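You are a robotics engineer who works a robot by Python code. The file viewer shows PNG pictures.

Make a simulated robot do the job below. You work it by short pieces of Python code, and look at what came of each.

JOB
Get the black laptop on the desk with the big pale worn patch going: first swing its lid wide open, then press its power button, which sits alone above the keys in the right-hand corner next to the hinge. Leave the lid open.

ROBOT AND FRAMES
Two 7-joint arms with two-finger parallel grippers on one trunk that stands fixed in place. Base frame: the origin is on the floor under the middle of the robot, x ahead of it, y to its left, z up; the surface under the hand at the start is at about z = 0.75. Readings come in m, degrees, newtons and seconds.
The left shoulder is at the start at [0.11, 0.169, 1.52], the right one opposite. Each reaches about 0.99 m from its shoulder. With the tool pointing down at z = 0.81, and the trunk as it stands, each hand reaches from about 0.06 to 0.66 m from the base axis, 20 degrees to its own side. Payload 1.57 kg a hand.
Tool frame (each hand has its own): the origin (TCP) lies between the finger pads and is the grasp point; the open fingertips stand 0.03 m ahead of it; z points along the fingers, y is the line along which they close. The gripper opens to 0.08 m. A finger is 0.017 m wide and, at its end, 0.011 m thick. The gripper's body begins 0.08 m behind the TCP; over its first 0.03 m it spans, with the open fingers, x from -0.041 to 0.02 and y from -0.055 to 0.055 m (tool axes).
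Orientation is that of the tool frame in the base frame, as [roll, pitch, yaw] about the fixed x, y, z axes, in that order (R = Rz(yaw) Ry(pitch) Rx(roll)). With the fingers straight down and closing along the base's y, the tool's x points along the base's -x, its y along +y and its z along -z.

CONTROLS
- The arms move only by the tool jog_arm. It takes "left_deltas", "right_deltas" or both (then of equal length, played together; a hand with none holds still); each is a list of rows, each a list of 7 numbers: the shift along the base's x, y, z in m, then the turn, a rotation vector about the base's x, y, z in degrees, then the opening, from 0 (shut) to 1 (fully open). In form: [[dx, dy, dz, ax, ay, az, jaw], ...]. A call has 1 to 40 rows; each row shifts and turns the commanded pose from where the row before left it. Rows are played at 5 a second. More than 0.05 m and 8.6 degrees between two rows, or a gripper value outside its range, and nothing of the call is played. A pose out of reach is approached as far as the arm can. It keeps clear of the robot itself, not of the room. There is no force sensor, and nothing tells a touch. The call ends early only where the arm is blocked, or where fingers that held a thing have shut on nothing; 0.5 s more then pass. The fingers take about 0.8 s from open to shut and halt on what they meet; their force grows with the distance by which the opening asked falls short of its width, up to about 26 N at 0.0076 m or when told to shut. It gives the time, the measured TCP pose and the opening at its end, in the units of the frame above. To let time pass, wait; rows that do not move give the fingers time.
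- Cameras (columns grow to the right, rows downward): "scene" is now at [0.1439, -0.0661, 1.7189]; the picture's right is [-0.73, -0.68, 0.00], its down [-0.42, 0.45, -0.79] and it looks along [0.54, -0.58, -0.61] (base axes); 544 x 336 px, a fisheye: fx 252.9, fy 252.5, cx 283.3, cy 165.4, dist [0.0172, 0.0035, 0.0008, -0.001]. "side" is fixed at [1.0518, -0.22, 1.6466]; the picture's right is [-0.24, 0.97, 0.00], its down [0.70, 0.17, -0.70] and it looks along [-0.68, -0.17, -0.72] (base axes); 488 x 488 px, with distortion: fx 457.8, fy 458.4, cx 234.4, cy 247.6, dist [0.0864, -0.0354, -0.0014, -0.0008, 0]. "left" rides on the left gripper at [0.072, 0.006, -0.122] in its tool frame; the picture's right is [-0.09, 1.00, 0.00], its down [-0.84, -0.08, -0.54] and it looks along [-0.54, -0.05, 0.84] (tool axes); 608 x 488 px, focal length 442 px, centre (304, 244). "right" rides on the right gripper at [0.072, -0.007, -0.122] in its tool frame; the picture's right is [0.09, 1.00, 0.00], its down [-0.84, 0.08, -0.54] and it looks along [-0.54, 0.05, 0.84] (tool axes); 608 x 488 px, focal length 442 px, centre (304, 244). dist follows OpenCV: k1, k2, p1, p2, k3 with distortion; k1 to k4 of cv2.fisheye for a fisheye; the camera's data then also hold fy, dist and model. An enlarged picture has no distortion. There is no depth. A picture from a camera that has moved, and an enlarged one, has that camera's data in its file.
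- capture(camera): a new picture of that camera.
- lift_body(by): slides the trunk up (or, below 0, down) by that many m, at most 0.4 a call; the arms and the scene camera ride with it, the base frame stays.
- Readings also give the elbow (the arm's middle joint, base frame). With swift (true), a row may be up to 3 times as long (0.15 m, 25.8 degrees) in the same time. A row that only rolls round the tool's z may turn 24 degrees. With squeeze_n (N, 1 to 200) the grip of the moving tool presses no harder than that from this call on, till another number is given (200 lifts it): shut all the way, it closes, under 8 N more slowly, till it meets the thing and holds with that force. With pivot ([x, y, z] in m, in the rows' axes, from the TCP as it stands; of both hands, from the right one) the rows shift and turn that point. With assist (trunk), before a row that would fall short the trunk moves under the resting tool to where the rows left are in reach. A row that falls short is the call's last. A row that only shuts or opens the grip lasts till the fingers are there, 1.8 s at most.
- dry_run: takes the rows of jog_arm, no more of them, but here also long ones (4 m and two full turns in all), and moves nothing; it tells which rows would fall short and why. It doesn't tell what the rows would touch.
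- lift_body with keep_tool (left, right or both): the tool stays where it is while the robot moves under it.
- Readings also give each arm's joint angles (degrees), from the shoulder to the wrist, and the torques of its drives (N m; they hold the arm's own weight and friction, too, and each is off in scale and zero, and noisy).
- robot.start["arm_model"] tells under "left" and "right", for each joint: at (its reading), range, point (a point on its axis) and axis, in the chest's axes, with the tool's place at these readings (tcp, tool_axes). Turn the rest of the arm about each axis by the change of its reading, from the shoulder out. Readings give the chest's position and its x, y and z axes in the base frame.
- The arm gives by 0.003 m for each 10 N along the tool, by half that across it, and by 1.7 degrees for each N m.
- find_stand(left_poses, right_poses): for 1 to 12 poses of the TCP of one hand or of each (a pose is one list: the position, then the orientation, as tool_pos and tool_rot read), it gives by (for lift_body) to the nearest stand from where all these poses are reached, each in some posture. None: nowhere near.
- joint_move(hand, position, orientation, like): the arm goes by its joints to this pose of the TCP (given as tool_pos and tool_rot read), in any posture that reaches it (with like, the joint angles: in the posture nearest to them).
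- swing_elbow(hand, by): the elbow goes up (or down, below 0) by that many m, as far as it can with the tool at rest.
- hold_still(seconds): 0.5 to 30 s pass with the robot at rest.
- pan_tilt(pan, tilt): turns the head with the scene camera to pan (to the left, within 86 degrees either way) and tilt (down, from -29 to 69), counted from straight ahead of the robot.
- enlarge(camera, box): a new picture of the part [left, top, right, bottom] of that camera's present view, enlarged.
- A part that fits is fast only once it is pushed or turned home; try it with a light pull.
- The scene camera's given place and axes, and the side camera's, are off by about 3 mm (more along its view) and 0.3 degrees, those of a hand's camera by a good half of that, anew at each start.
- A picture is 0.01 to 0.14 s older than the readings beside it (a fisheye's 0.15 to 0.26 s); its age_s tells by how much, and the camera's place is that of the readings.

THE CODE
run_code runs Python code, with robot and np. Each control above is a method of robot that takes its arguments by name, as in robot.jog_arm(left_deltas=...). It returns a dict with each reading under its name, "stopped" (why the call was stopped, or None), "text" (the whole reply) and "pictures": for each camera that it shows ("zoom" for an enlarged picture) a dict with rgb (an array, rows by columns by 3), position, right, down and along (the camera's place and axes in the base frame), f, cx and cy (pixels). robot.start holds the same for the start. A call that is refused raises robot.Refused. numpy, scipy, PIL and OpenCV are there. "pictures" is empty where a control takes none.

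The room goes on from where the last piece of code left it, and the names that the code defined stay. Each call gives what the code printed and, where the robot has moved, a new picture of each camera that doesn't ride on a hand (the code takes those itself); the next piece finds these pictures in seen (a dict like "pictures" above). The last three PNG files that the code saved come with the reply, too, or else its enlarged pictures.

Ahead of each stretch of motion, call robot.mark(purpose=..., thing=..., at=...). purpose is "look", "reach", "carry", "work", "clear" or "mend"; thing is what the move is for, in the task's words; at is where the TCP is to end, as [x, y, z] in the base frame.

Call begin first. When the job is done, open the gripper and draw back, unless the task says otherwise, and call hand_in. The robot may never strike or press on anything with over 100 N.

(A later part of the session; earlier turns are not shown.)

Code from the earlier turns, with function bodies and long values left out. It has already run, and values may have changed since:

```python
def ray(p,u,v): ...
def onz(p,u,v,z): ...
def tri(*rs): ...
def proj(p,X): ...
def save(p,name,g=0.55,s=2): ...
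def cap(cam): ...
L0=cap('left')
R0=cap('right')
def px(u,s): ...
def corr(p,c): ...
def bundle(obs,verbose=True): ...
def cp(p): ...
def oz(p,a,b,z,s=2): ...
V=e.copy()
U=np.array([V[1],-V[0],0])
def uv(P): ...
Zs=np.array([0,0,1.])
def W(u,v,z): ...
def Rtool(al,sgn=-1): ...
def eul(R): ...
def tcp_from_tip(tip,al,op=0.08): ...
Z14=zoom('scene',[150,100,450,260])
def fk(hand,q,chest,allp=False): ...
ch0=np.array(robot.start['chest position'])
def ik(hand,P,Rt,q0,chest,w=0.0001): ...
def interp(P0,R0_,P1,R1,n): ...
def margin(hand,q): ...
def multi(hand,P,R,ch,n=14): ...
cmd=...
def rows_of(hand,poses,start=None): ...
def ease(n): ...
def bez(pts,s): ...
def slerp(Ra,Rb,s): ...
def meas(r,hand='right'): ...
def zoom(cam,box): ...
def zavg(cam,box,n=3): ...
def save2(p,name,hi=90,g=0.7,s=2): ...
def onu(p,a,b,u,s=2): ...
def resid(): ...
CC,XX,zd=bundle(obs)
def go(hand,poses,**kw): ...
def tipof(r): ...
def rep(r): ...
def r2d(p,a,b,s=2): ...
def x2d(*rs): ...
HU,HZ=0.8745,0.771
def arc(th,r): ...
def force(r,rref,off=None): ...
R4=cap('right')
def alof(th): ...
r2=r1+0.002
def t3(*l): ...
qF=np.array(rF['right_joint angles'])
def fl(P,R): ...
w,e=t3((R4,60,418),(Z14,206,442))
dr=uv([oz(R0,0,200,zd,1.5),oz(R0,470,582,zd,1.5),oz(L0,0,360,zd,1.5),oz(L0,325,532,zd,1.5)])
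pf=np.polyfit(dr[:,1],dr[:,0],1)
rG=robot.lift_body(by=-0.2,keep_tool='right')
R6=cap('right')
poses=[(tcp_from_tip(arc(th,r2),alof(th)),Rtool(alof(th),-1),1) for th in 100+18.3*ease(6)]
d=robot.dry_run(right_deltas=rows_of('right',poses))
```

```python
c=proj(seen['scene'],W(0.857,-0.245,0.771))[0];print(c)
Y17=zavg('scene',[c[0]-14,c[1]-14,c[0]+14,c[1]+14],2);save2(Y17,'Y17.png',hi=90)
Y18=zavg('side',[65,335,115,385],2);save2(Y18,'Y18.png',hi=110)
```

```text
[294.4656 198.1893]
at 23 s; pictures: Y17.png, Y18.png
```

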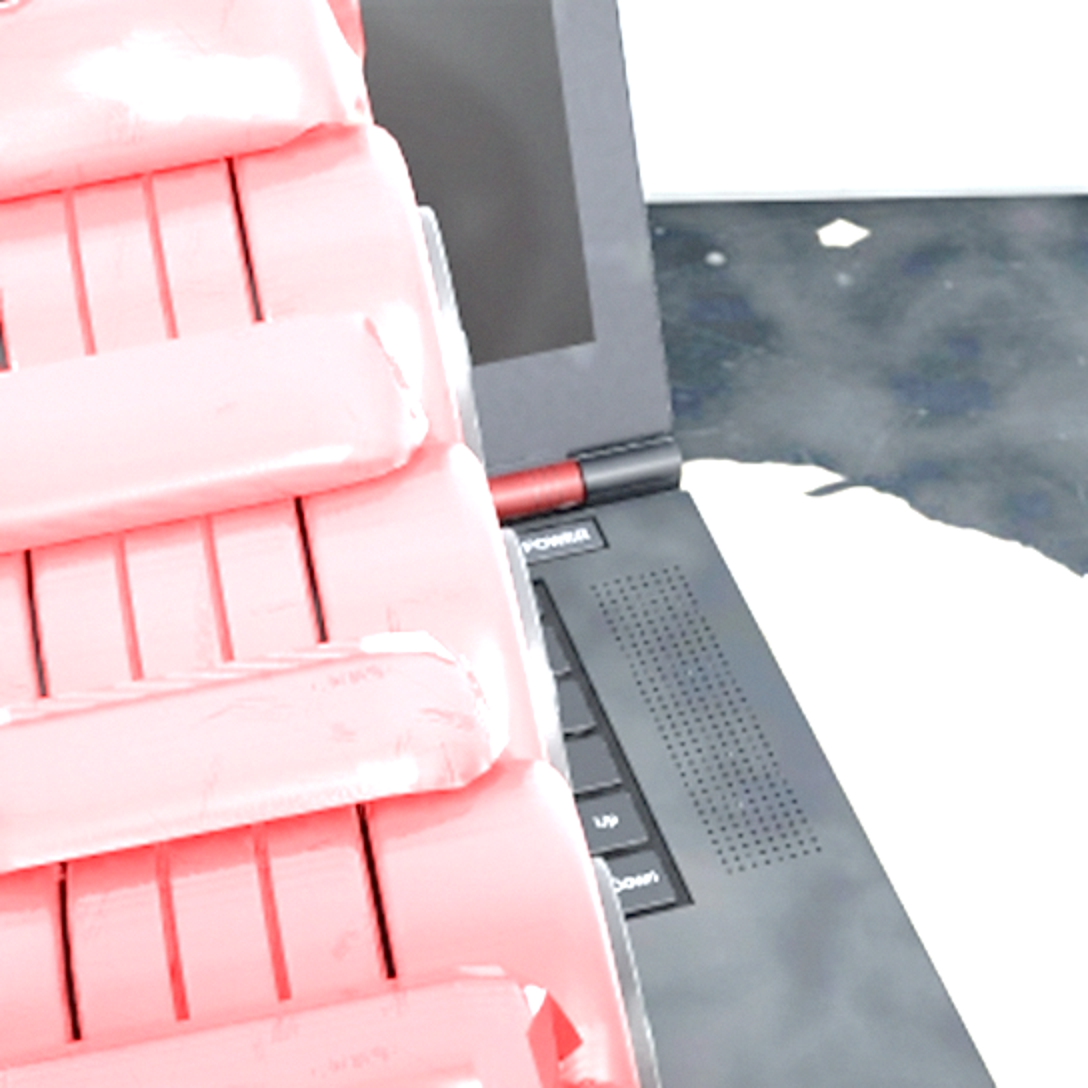

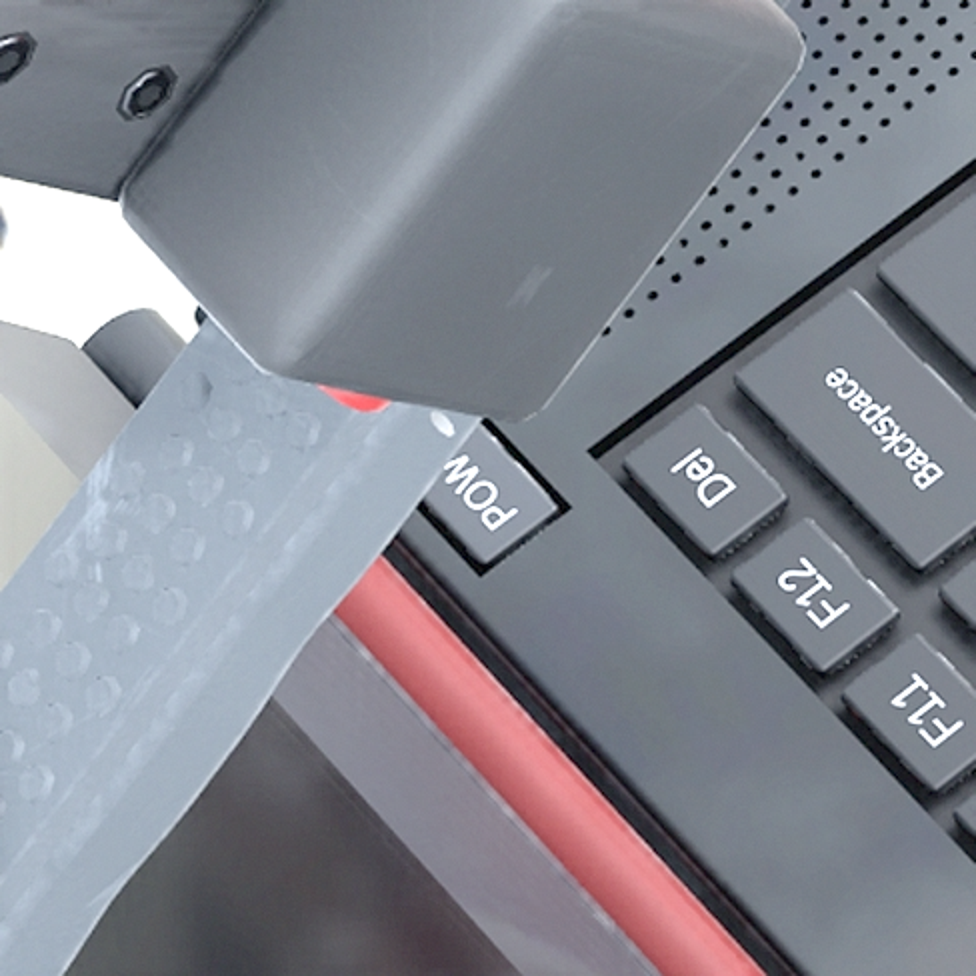

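```python
for n,(a,b) in dict(r1=(597,517),r2=(608,547),well=(543,579),corner=(689,492),Wl=(557,541)).items(): print(n,uv(oz(Y17,a,b,0.771)))
for n,(a,b) in dict(l1=(572,508),l2=(481,576),well=(588,453),Wl=(458,474)).items(): print(n,uv(oz(Y18,a,b,0.771)))
print(t3((Y17,543,579),(Y18,588,453)))
def Rpress(al):
    a=np.radians(al);z=np.cos(a)*U-np.sin(a)*Zs;y=V;return np.stack([np.cross(y,z),y,z],1)
ap=48;Rp=Rpress(ap);print(Rp[:,0])
cpt=np.array([0.0085,0.0445,0.03])
def tcp_press(c): return c-Rp@cpt
btn=W(0.857,-0.247,0.7715)
hov=btn+W(-0.006,0,0.02)
P0,R0_=cmd['right'];P1=tcp_press(hov)
n=16;poses=[]
for s in ease(n):
    sr=np.clip((s-0.06)/0.88,0,1)
    poses.append((bez([P0,P0-0.10*R0_[:,2],P1+W(-0.04,0,0.09),P1],s),slerp(R0_,Rp,sr),1))
rows=np.array(rows_of('right',poses));print(np.linalg.norm(rows[:,:3],axis=1).max(),np.linalg.norm(rows[:,3:6],axis=1).max())
body=np.array([[x,y,0.03] for x in(-.0085,.0085) for y in(-.051,-.04,.04,.051)]+[[x,y,-.08] for x in(-.045,.025) for y in(-.06,.06)]+[[.095,y,-.105] for y in(-.03,.02)])
t=np.radians(118.3);nl=-(np.sin(t)*U+np.cos(t)*Zs)
for P,R,j in poses:
    B=P+body@R.T;print(round(((B-W(HU,0,HZ))@nl).min(),4),round(B[:,2].min(),4),end=' | ')
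print();print(robot.dry_run(right_deltas=rows_of('right',poses+[(tcp_press(btn-0.006*Zs),Rp,1)]))['text'])
```

```text
r1 [[ 0.8608 -0.2602  0.771 ]]
r2 [[ 0.8498 -0.2593  0.771 ]]
well [[ 0.8438 -0.2397  0.771 ]]
corner [[ 0.8626 -0.2863  0.771 ]]
Wl [[ 0.8556 -0.2475  0.771 ]]
l1 [[ 0.8511 -0.2356  0.771 ]]
l2 [[ 0.8627 -0.2357  0.771 ]]
well [[ 0.8459 -0.2401  0.771 ]]
Wl [[ 0.8573 -0.2481  0.771 ]]
(array([ 0.8456, -0.2407,  0.7694]), array([0.0004, 0.0004]))
[-0.6433  0.372  -0.6691]
0.03720949792313829 8.554357063177482
0.0042 0.9747 | 0.0156 0.9784 | 0.0279 0.9797 | 0.0406 0.9776 | 0.0522 0.9711 | 0.062 0.9599 | 0.069 0.9442 | 0.0729 0.9251 | 0.0734 0.9037 | 0.0707 0.8816 | 0.0653 0.8603 | 0.0577 0.8409 | 0.0489 0.8244 | 0.0399 0.8112 | 0.0313 0.7996 | 0.0247 0.7915 | 
every row is in reach
at 23 s; pictures: scene, side
```

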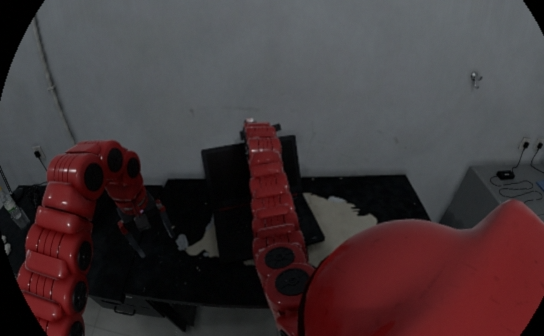

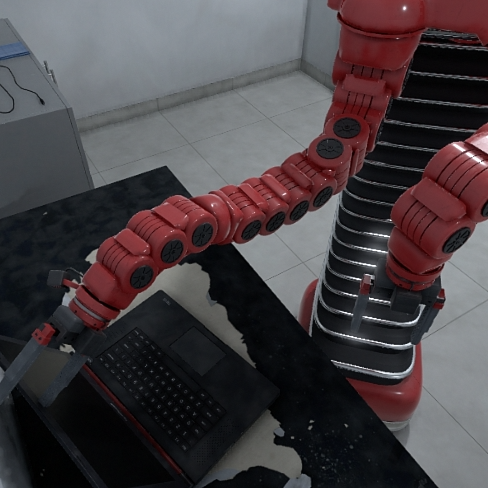

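```python
robot.mark(purpose='reach',thing='power button',at=[float(x) for x in P1])
rI=go('right',poses);rep(rI)
def cof(r): P,R=meas(r);return uv(P+R@cpt)[0]
print(cof(rI),rI['right_elbow'])
R7=cap('right');R7['cam']='right';save(R7,'R7.png',s=1.5)
Y19=zavg('right',[345,85,505,213],2);save2(Y19,'Y19.png',hi=160)
Y20=zavg('side',[60,325,120,385],2);save2(Y20,'Y20.png',hi=140)
```

```text
t 27.8 tip [[ 0.8582 -0.2515  0.8002]] err [[0.0007 0.0001 0.003 ]] [180.0, 42.1, 149.8] 0.0799
[31.5, 15.5, 16.6, 13.5, 38.2, -21.6, -22.4] [0.34, 14.24, 2.21, 2.39, 0.39, 0.53, -0.03] [0.0048, -0.0017, 1.2349]
[ 0.8519 -0.247   0.7945] [0.3034, -0.4416, 0.9873]
at 28 s; pictures: scene, side, R7.png, Y19.png, Y20.png
```

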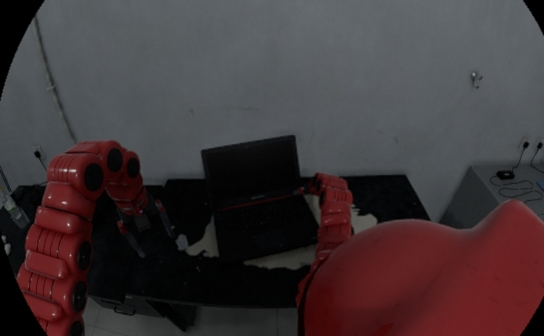

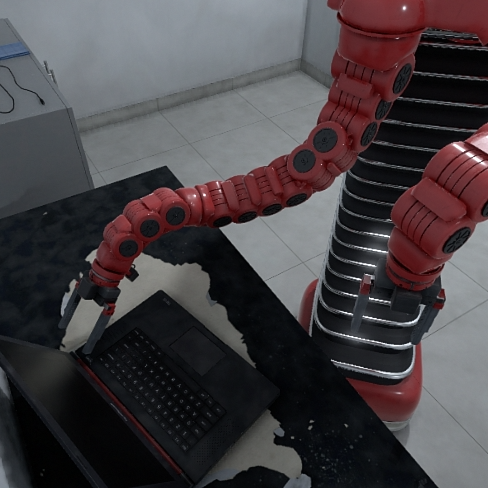

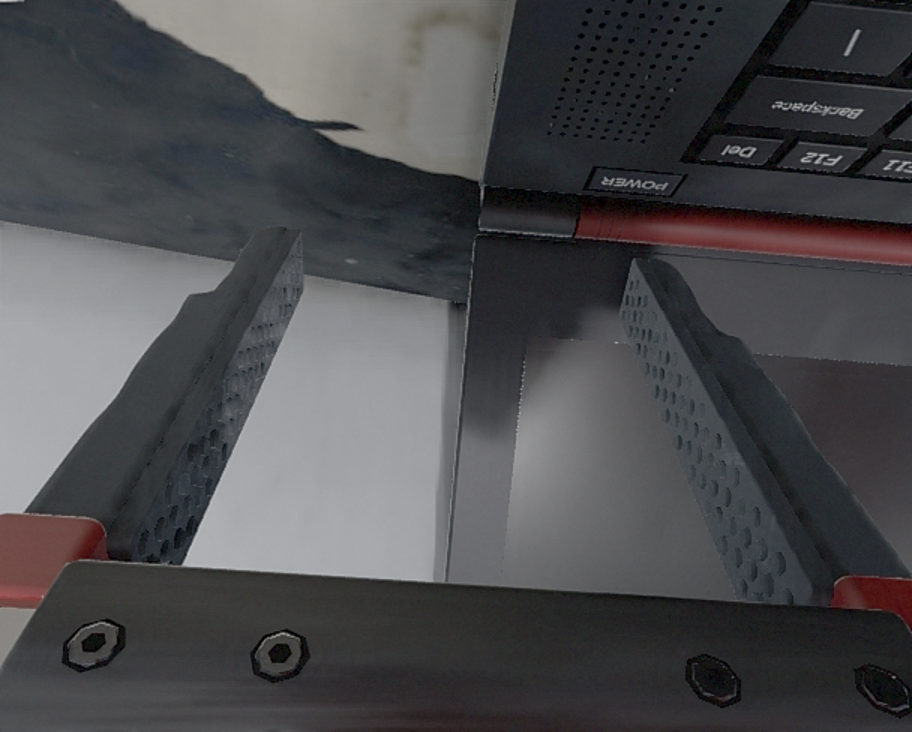

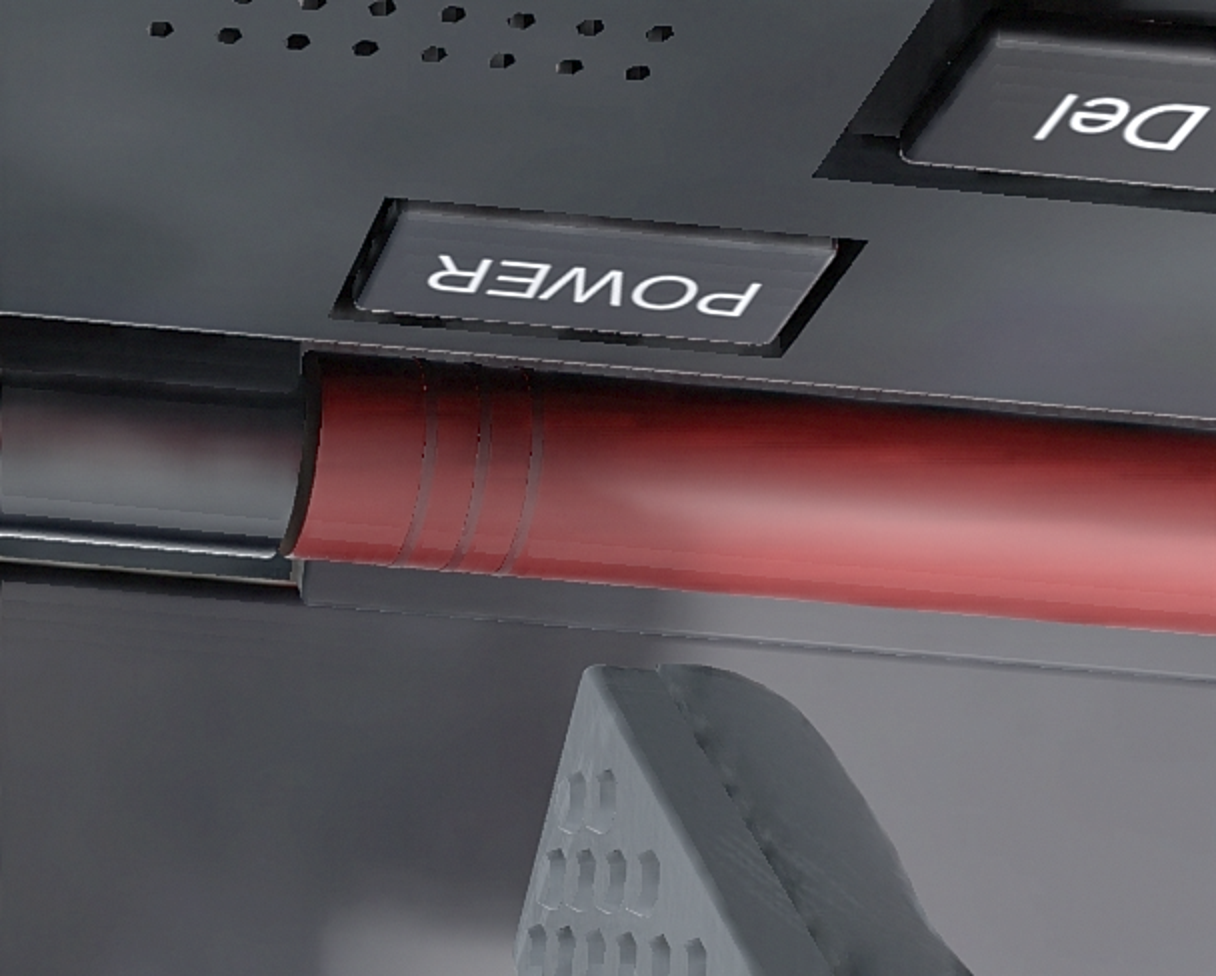

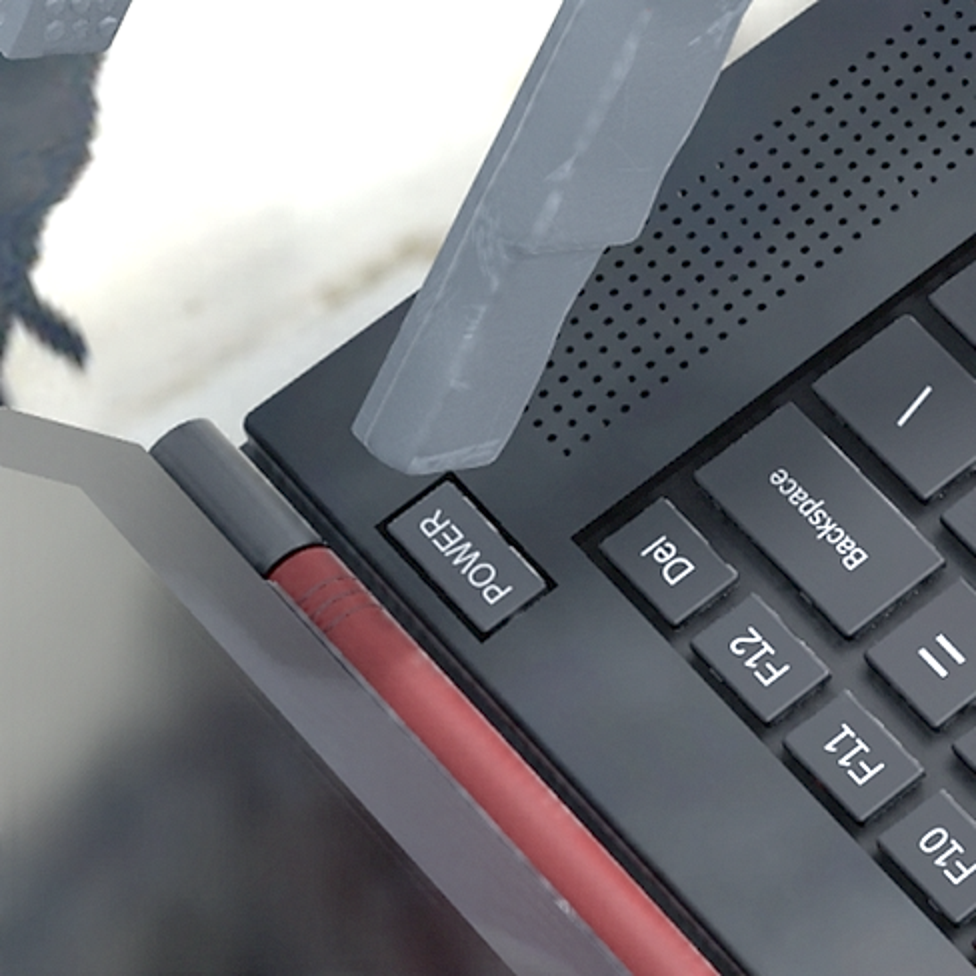

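```python
cs=[t3((Y19,385,198),(Y20,451,473)),t3((Y19,869,241),(Y20,558,586)),t3((Y19,783,357),(Y20,482,643)),t3((Y19,329,318),(Y20,374,527))]
for c in cs: print(c)
bc=np.mean([c[0] for c in cs],0);print('button',bc)
print('tip far pad corner',t3((Y19,512,957),(Y20,352,430)))
Pm,Rm=meas(rI);print('model',uv(Pm+Rm@[-0.0085,0.04,0.03]))
o,d=ray(cp(Y19),px(680,2),px(665,2));o_=Rm.T@(o-Pm);d_=Rm.T@d;ct=o_+d_*(0.03-o_[2])/d_[2];print(ct,uv(Pm+Rm@ct))
print('barrel',t3((Y19,286,556),(Y20,268,577)))
```

```text
(array([ 0.8512, -0.2609,  0.7704]), array([0.0004, 0.0004]))
(array([ 0.8512, -0.2363,  0.7704]), array([0.0003, 0.0003]))
(array([ 0.8628, -0.2363,  0.7704]), array([0.0003, 0.0003]))
(array([ 0.8628, -0.261 ,  0.7705]), array([0.0002, 0.0002]))
button [ 0.857  -0.2486  0.7704]
tip far pad corner (array([ 0.8631, -0.2511,  0.8057]), array([0.0001, 0.0001]))
model [[ 0.8645 -0.2515  0.8059]]
[0.0088 0.045  0.03  ] [[ 0.8517 -0.2464  0.7944]]
barrel (array([ 0.8777, -0.2598,  0.7772]), array([0., 0.]))
at 28 s; pictures: none, as the robot has not moved
```

```python
c1=W(0.8567,-0.2488,0.7735)
poses=[(tcp_press(bez([hov,W(0.8567,-0.2488,0.784),c1],s)),Rp,1) for s in (0.35,0.72,1)]
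robot.mark(purpose='work',thing='power button',at=[float(x) for x in tcp_press(W(0.8567,-0.2488,0.768))])
rJ=go('right',poses);rep(rJ);print(cof(rJ))
Y21=zavg('right',[345,105,505,233],2);save2(Y21,'Y21.png',hi=160)
Y22=zavg('side',[60,325,120,385],2);save2(Y22,'Y22.png',hi=140)
```

```text
t 28.8 tip [[ 0.8635 -0.2523  0.7807]] err [[0.0004 0.001  0.0015]] [180.0, 42.1, 149.9] 0.0799
[31.6, 16.1, 15.5, 11.7, 37.6, -20.0, -25.7] [-0.32, 14.64, 2.44, 2.28, 0.41, 0.41, 0.08] [0.0049, -0.0018, 1.2348]
[ 0.8572 -0.2478  0.775 ]
at 29 s; pictures: scene, side, Y21.png, Y22.png
```

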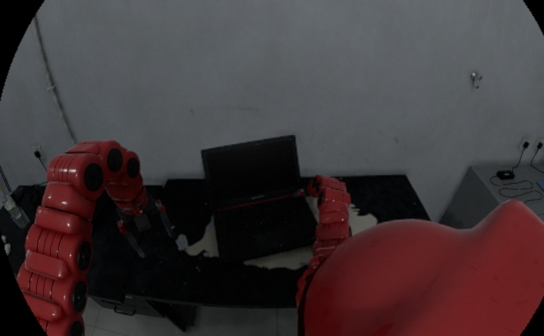

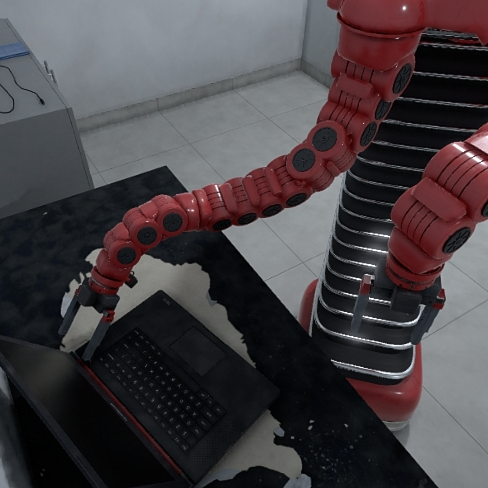

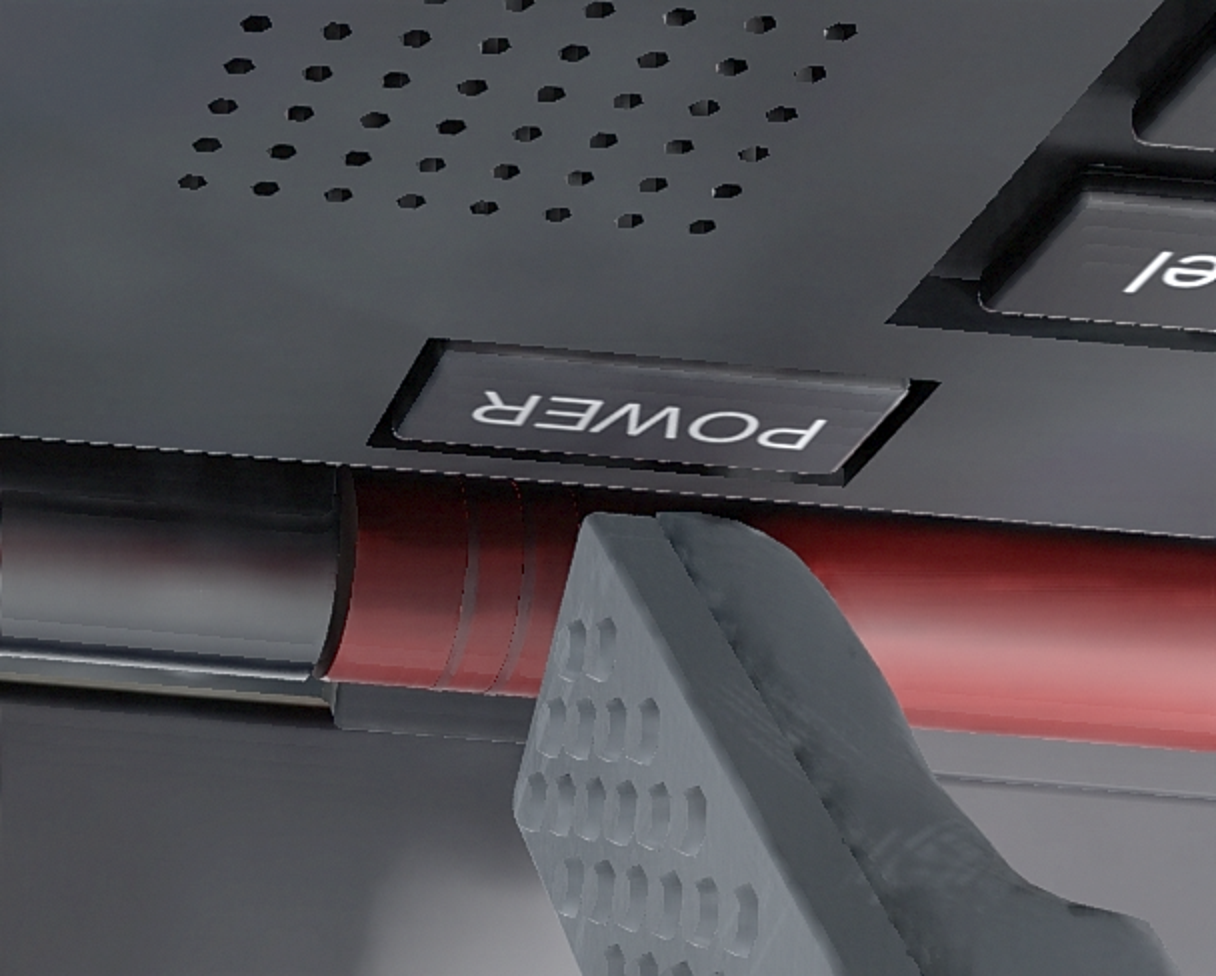

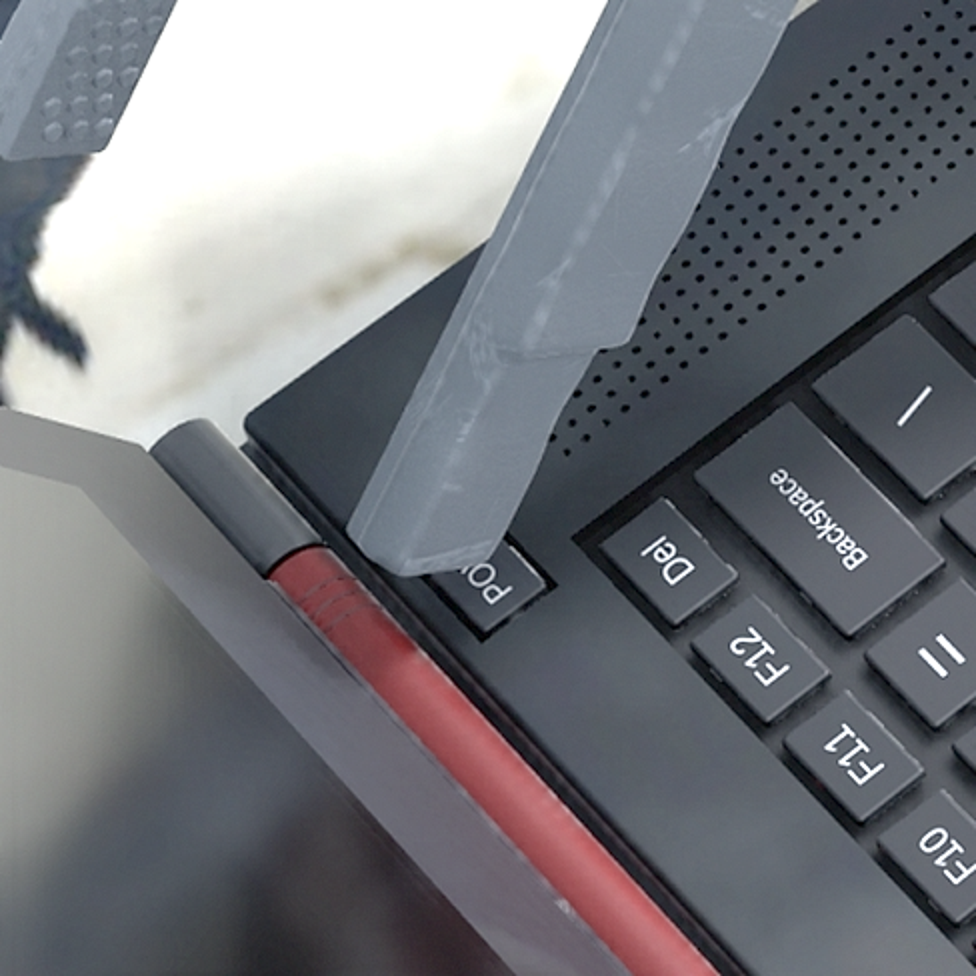

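```python
c2=c1+W(-0.0005,-0.0008,-0.009)
rK=go('right',[(tcp_press(c1+W(-0.0005,-0.0008,-dz)),Rp,1) for dz in (0.0045,0.0075,0.009)])
Y23=zoom('right',[345,105,505,233])
c3=c2+W(-0.012,0,0.035)
robot.mark(purpose='clear',thing='power button',at=[float(x) for x in tcp_press(c3)])
rL=go('right',[(tcp_press(c),Rp,1) for c in (c2+W(0,0,0.008),c2+W(-0.004,0,0.021),c3)])
print(rK['t'],cof(rK),rK['right_joint torques'],force(rK,rJ));rep(rL)
save2(Y23,'Y23.png',hi=160)
R8=cap('right');save(R8,'R8.png',s=1.5,g=0.8)
Y24=zoom('scene',[180,110,350,280]);save(Y24,'Y24.png',g=0.7)
```

```text
29.5 [ 0.856  -0.2491  0.77  ] [0.53, 6.2, 2.09, -2.54, 0.1, -2.25, -0.16] [-3.7066  0.4706 -1.8607]
t 30.6 tip [[ 0.8502 -0.2546  0.8072]] err [[-0.0005 -0.0004  0.002 ]] [-179.9, 42.1, 149.8] 0.0799
[32.3, 14.9, 17.1, 14.7, 39.1, -22.5, -20.6] [0.23, 13.91, 2.04, 2.47, 0.43, 0.57, -0.03] [0.0032, -0.0029, 1.2352]
at 31 s; pictures: scene, side, Y23.png, R8.png, Y24.png
```

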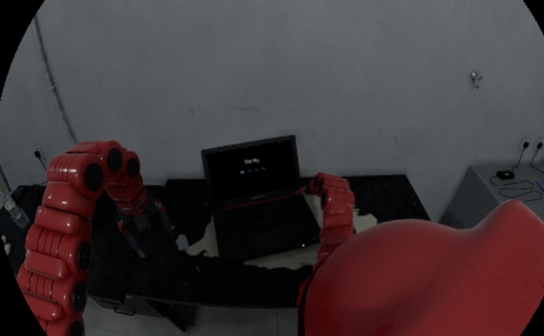

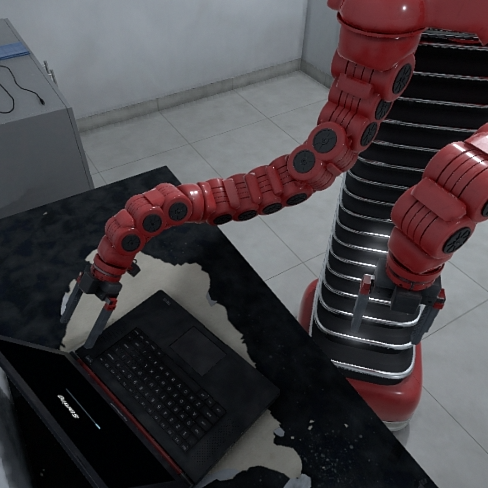

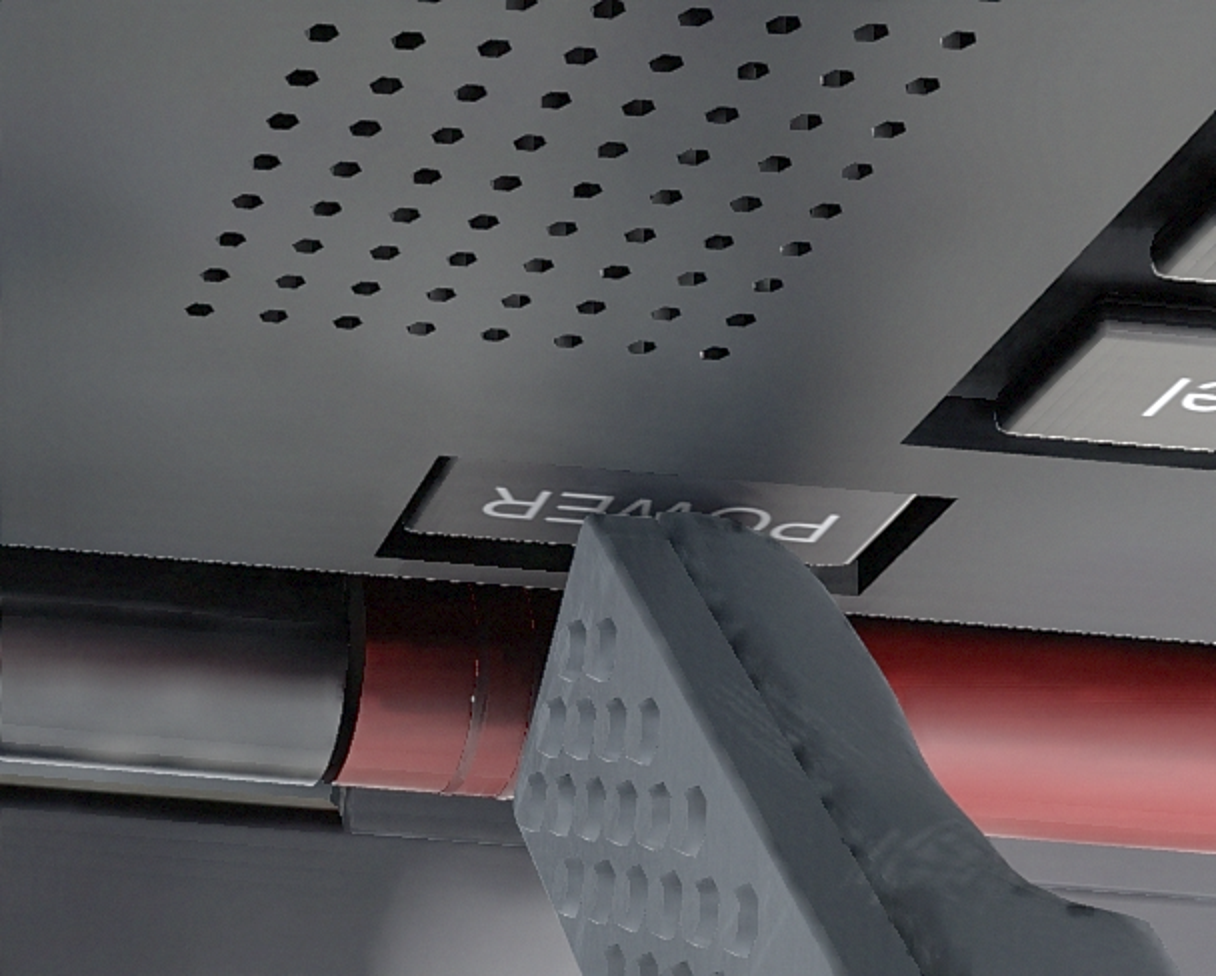

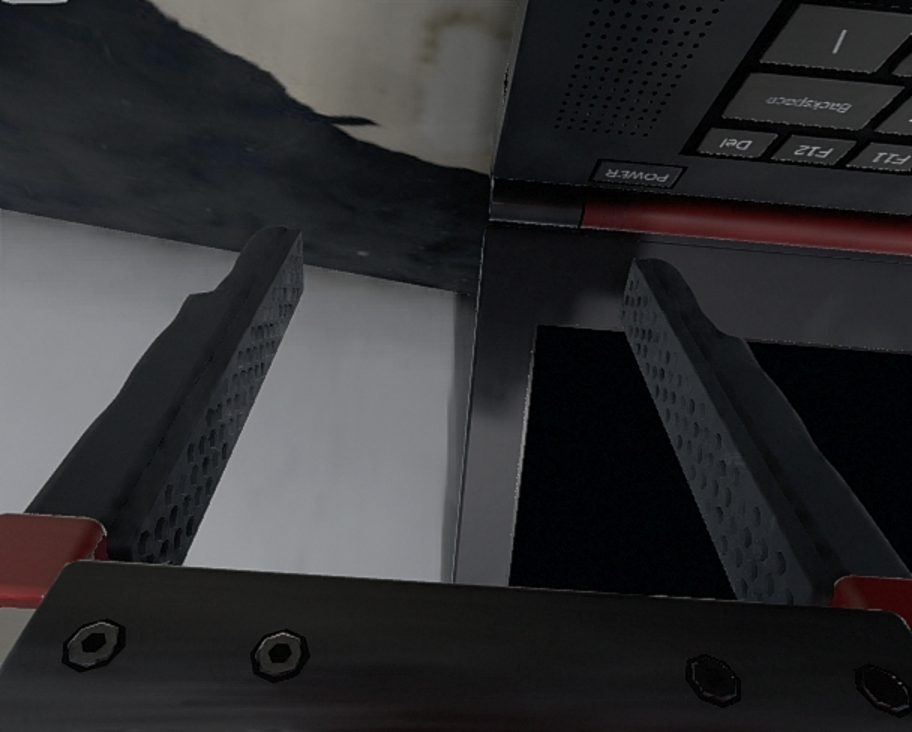

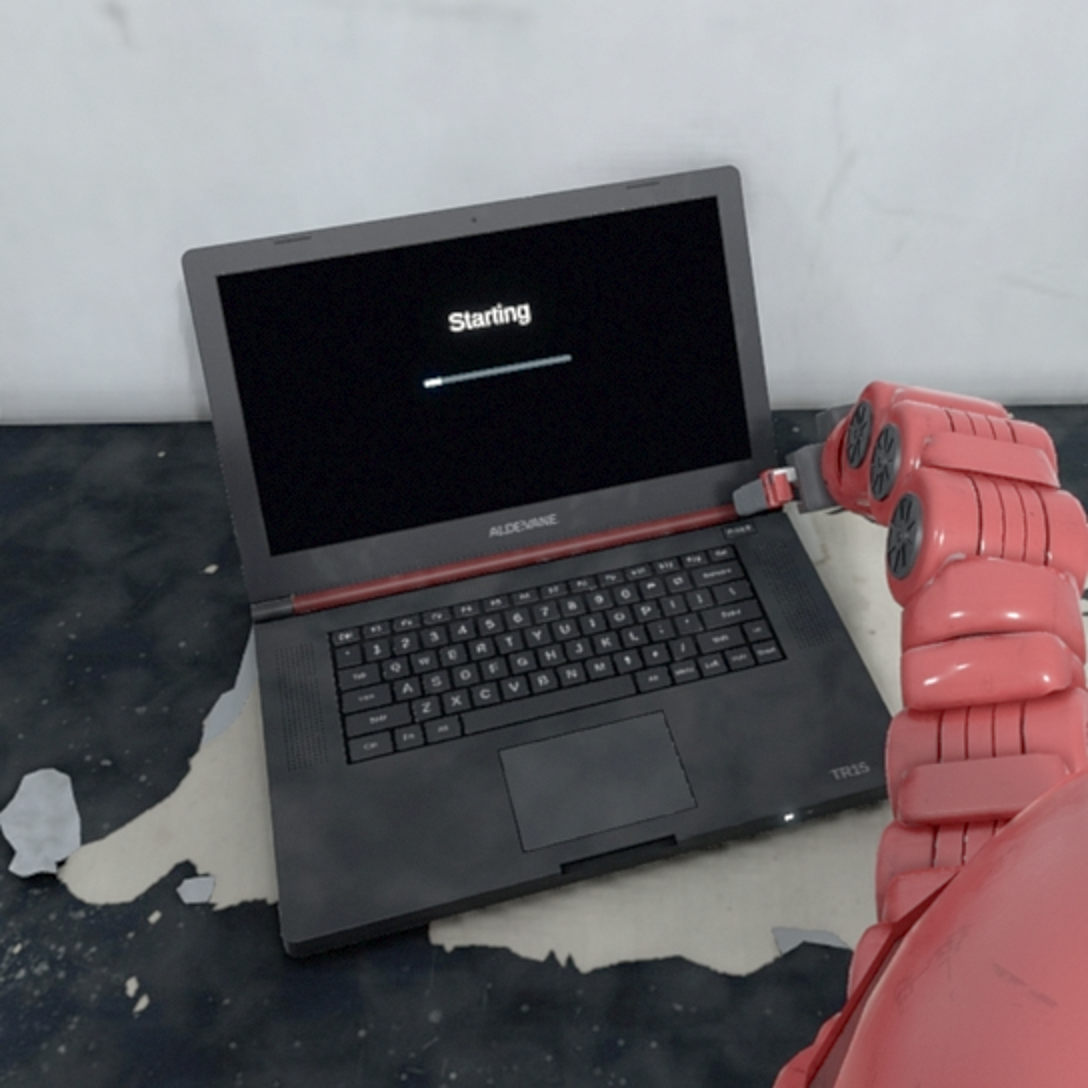

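```python
c4=c3+W(-0.09,-0.09,0.12)
poses=[(tcp_press(c3+(c4-c3)*s),Rp,1) for s in ease(6)]
d=robot.dry_run(right_deltas=rows_of('right',poses));print(d['text'])
if 'every row' in d['text']:
    robot.mark(purpose='clear',thing='laptop',at=[float(x) for x in poses[-1][0]])
    rM=go('right',poses);rep(rM)
    robot.hold_still(seconds=4)
    Y25=zoom('scene',[180,110,350,280]);save(Y25,'Y25.png',g=0.7)
```

```text
every row is in reach
t 32.4 tip [[ 0.7578 -0.3459  0.927 ]] err [[-0.0028 -0.0017  0.0017]] [179.9, 42.0, 149.8] 0.0799
[50.8, 15.1, 21.1, 21.6, 55.7, -31.0, -17.3] [0.43, 13.71, 1.62, 1.43, 0.44, 0.63, 0.11] [0.0031, -0.0031, 1.2352]
at 36 s; pictures: scene, side, Y25.png
```

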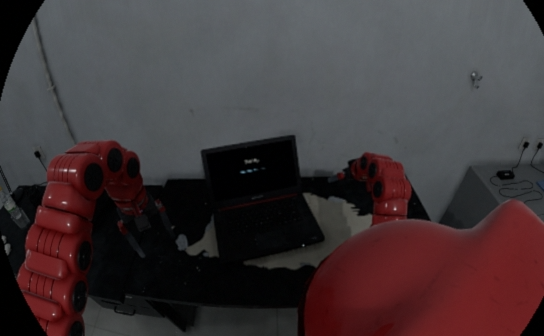

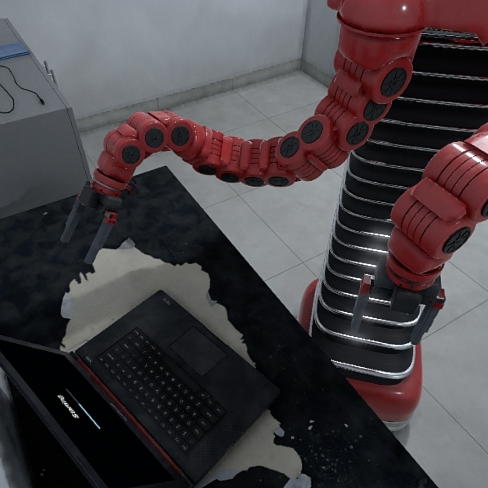

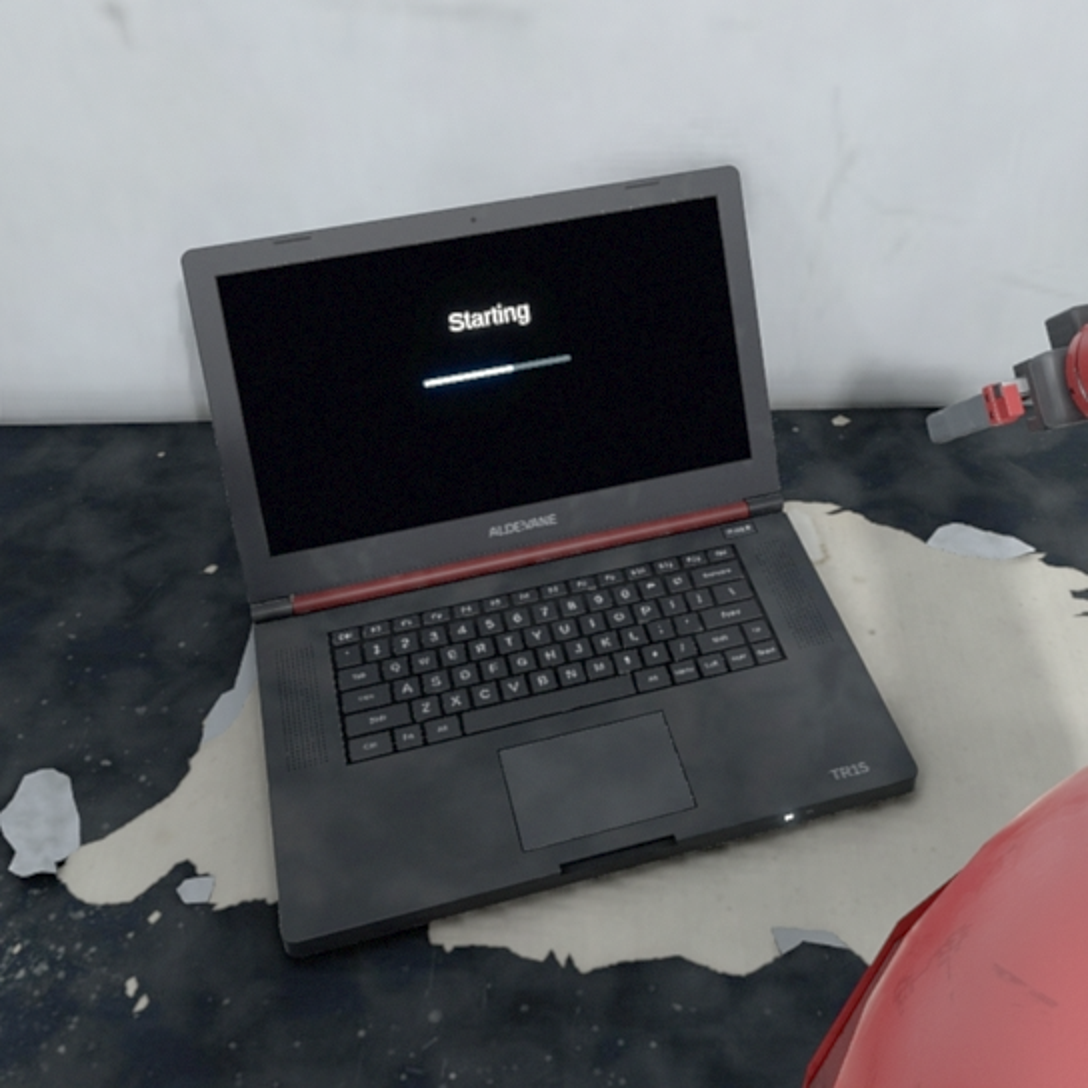

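```python
robot.hold_still(seconds=5)
Y26=zoom('scene',[180,110,350,280]);save(Y26,'Y26.png',g=0.7,s=1.5)
```

```text
at 41 s; pictures: scene, side, Y26.png
```

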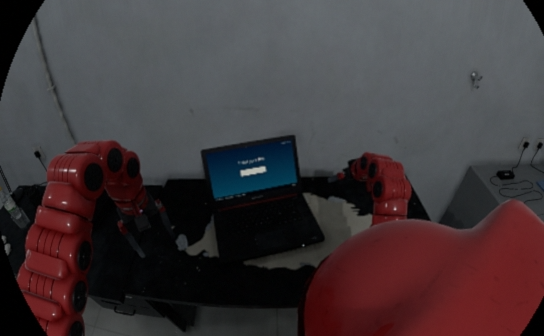

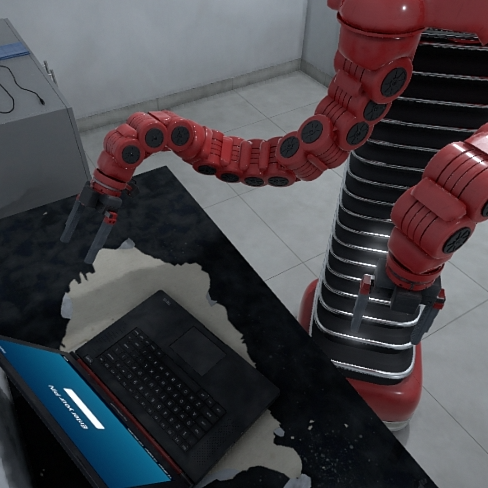

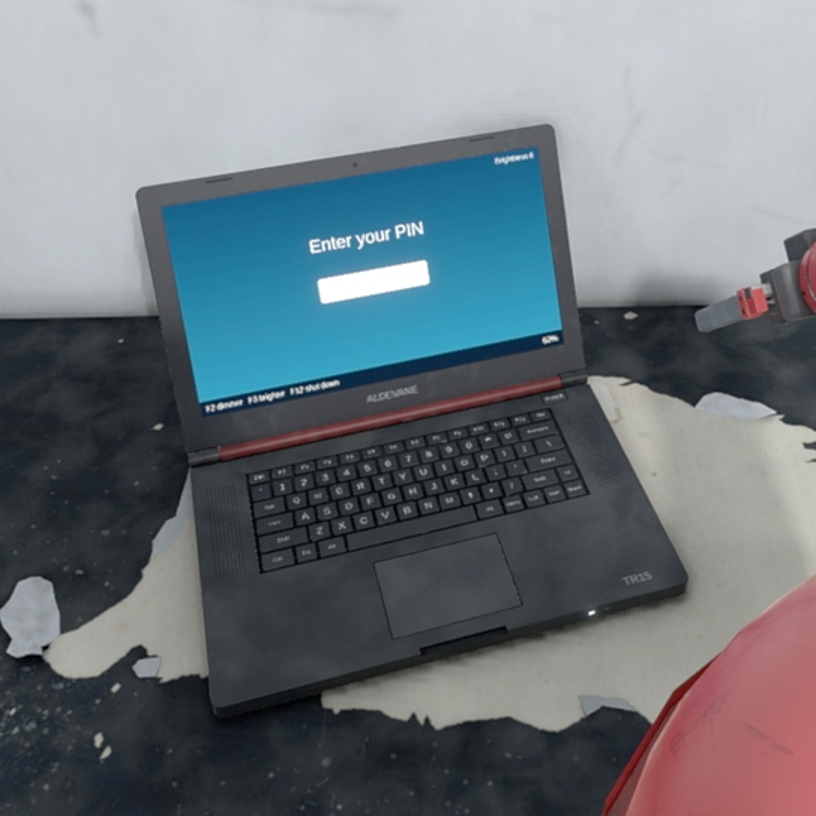

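Request:
hand_in()

```text
Handed in.
```

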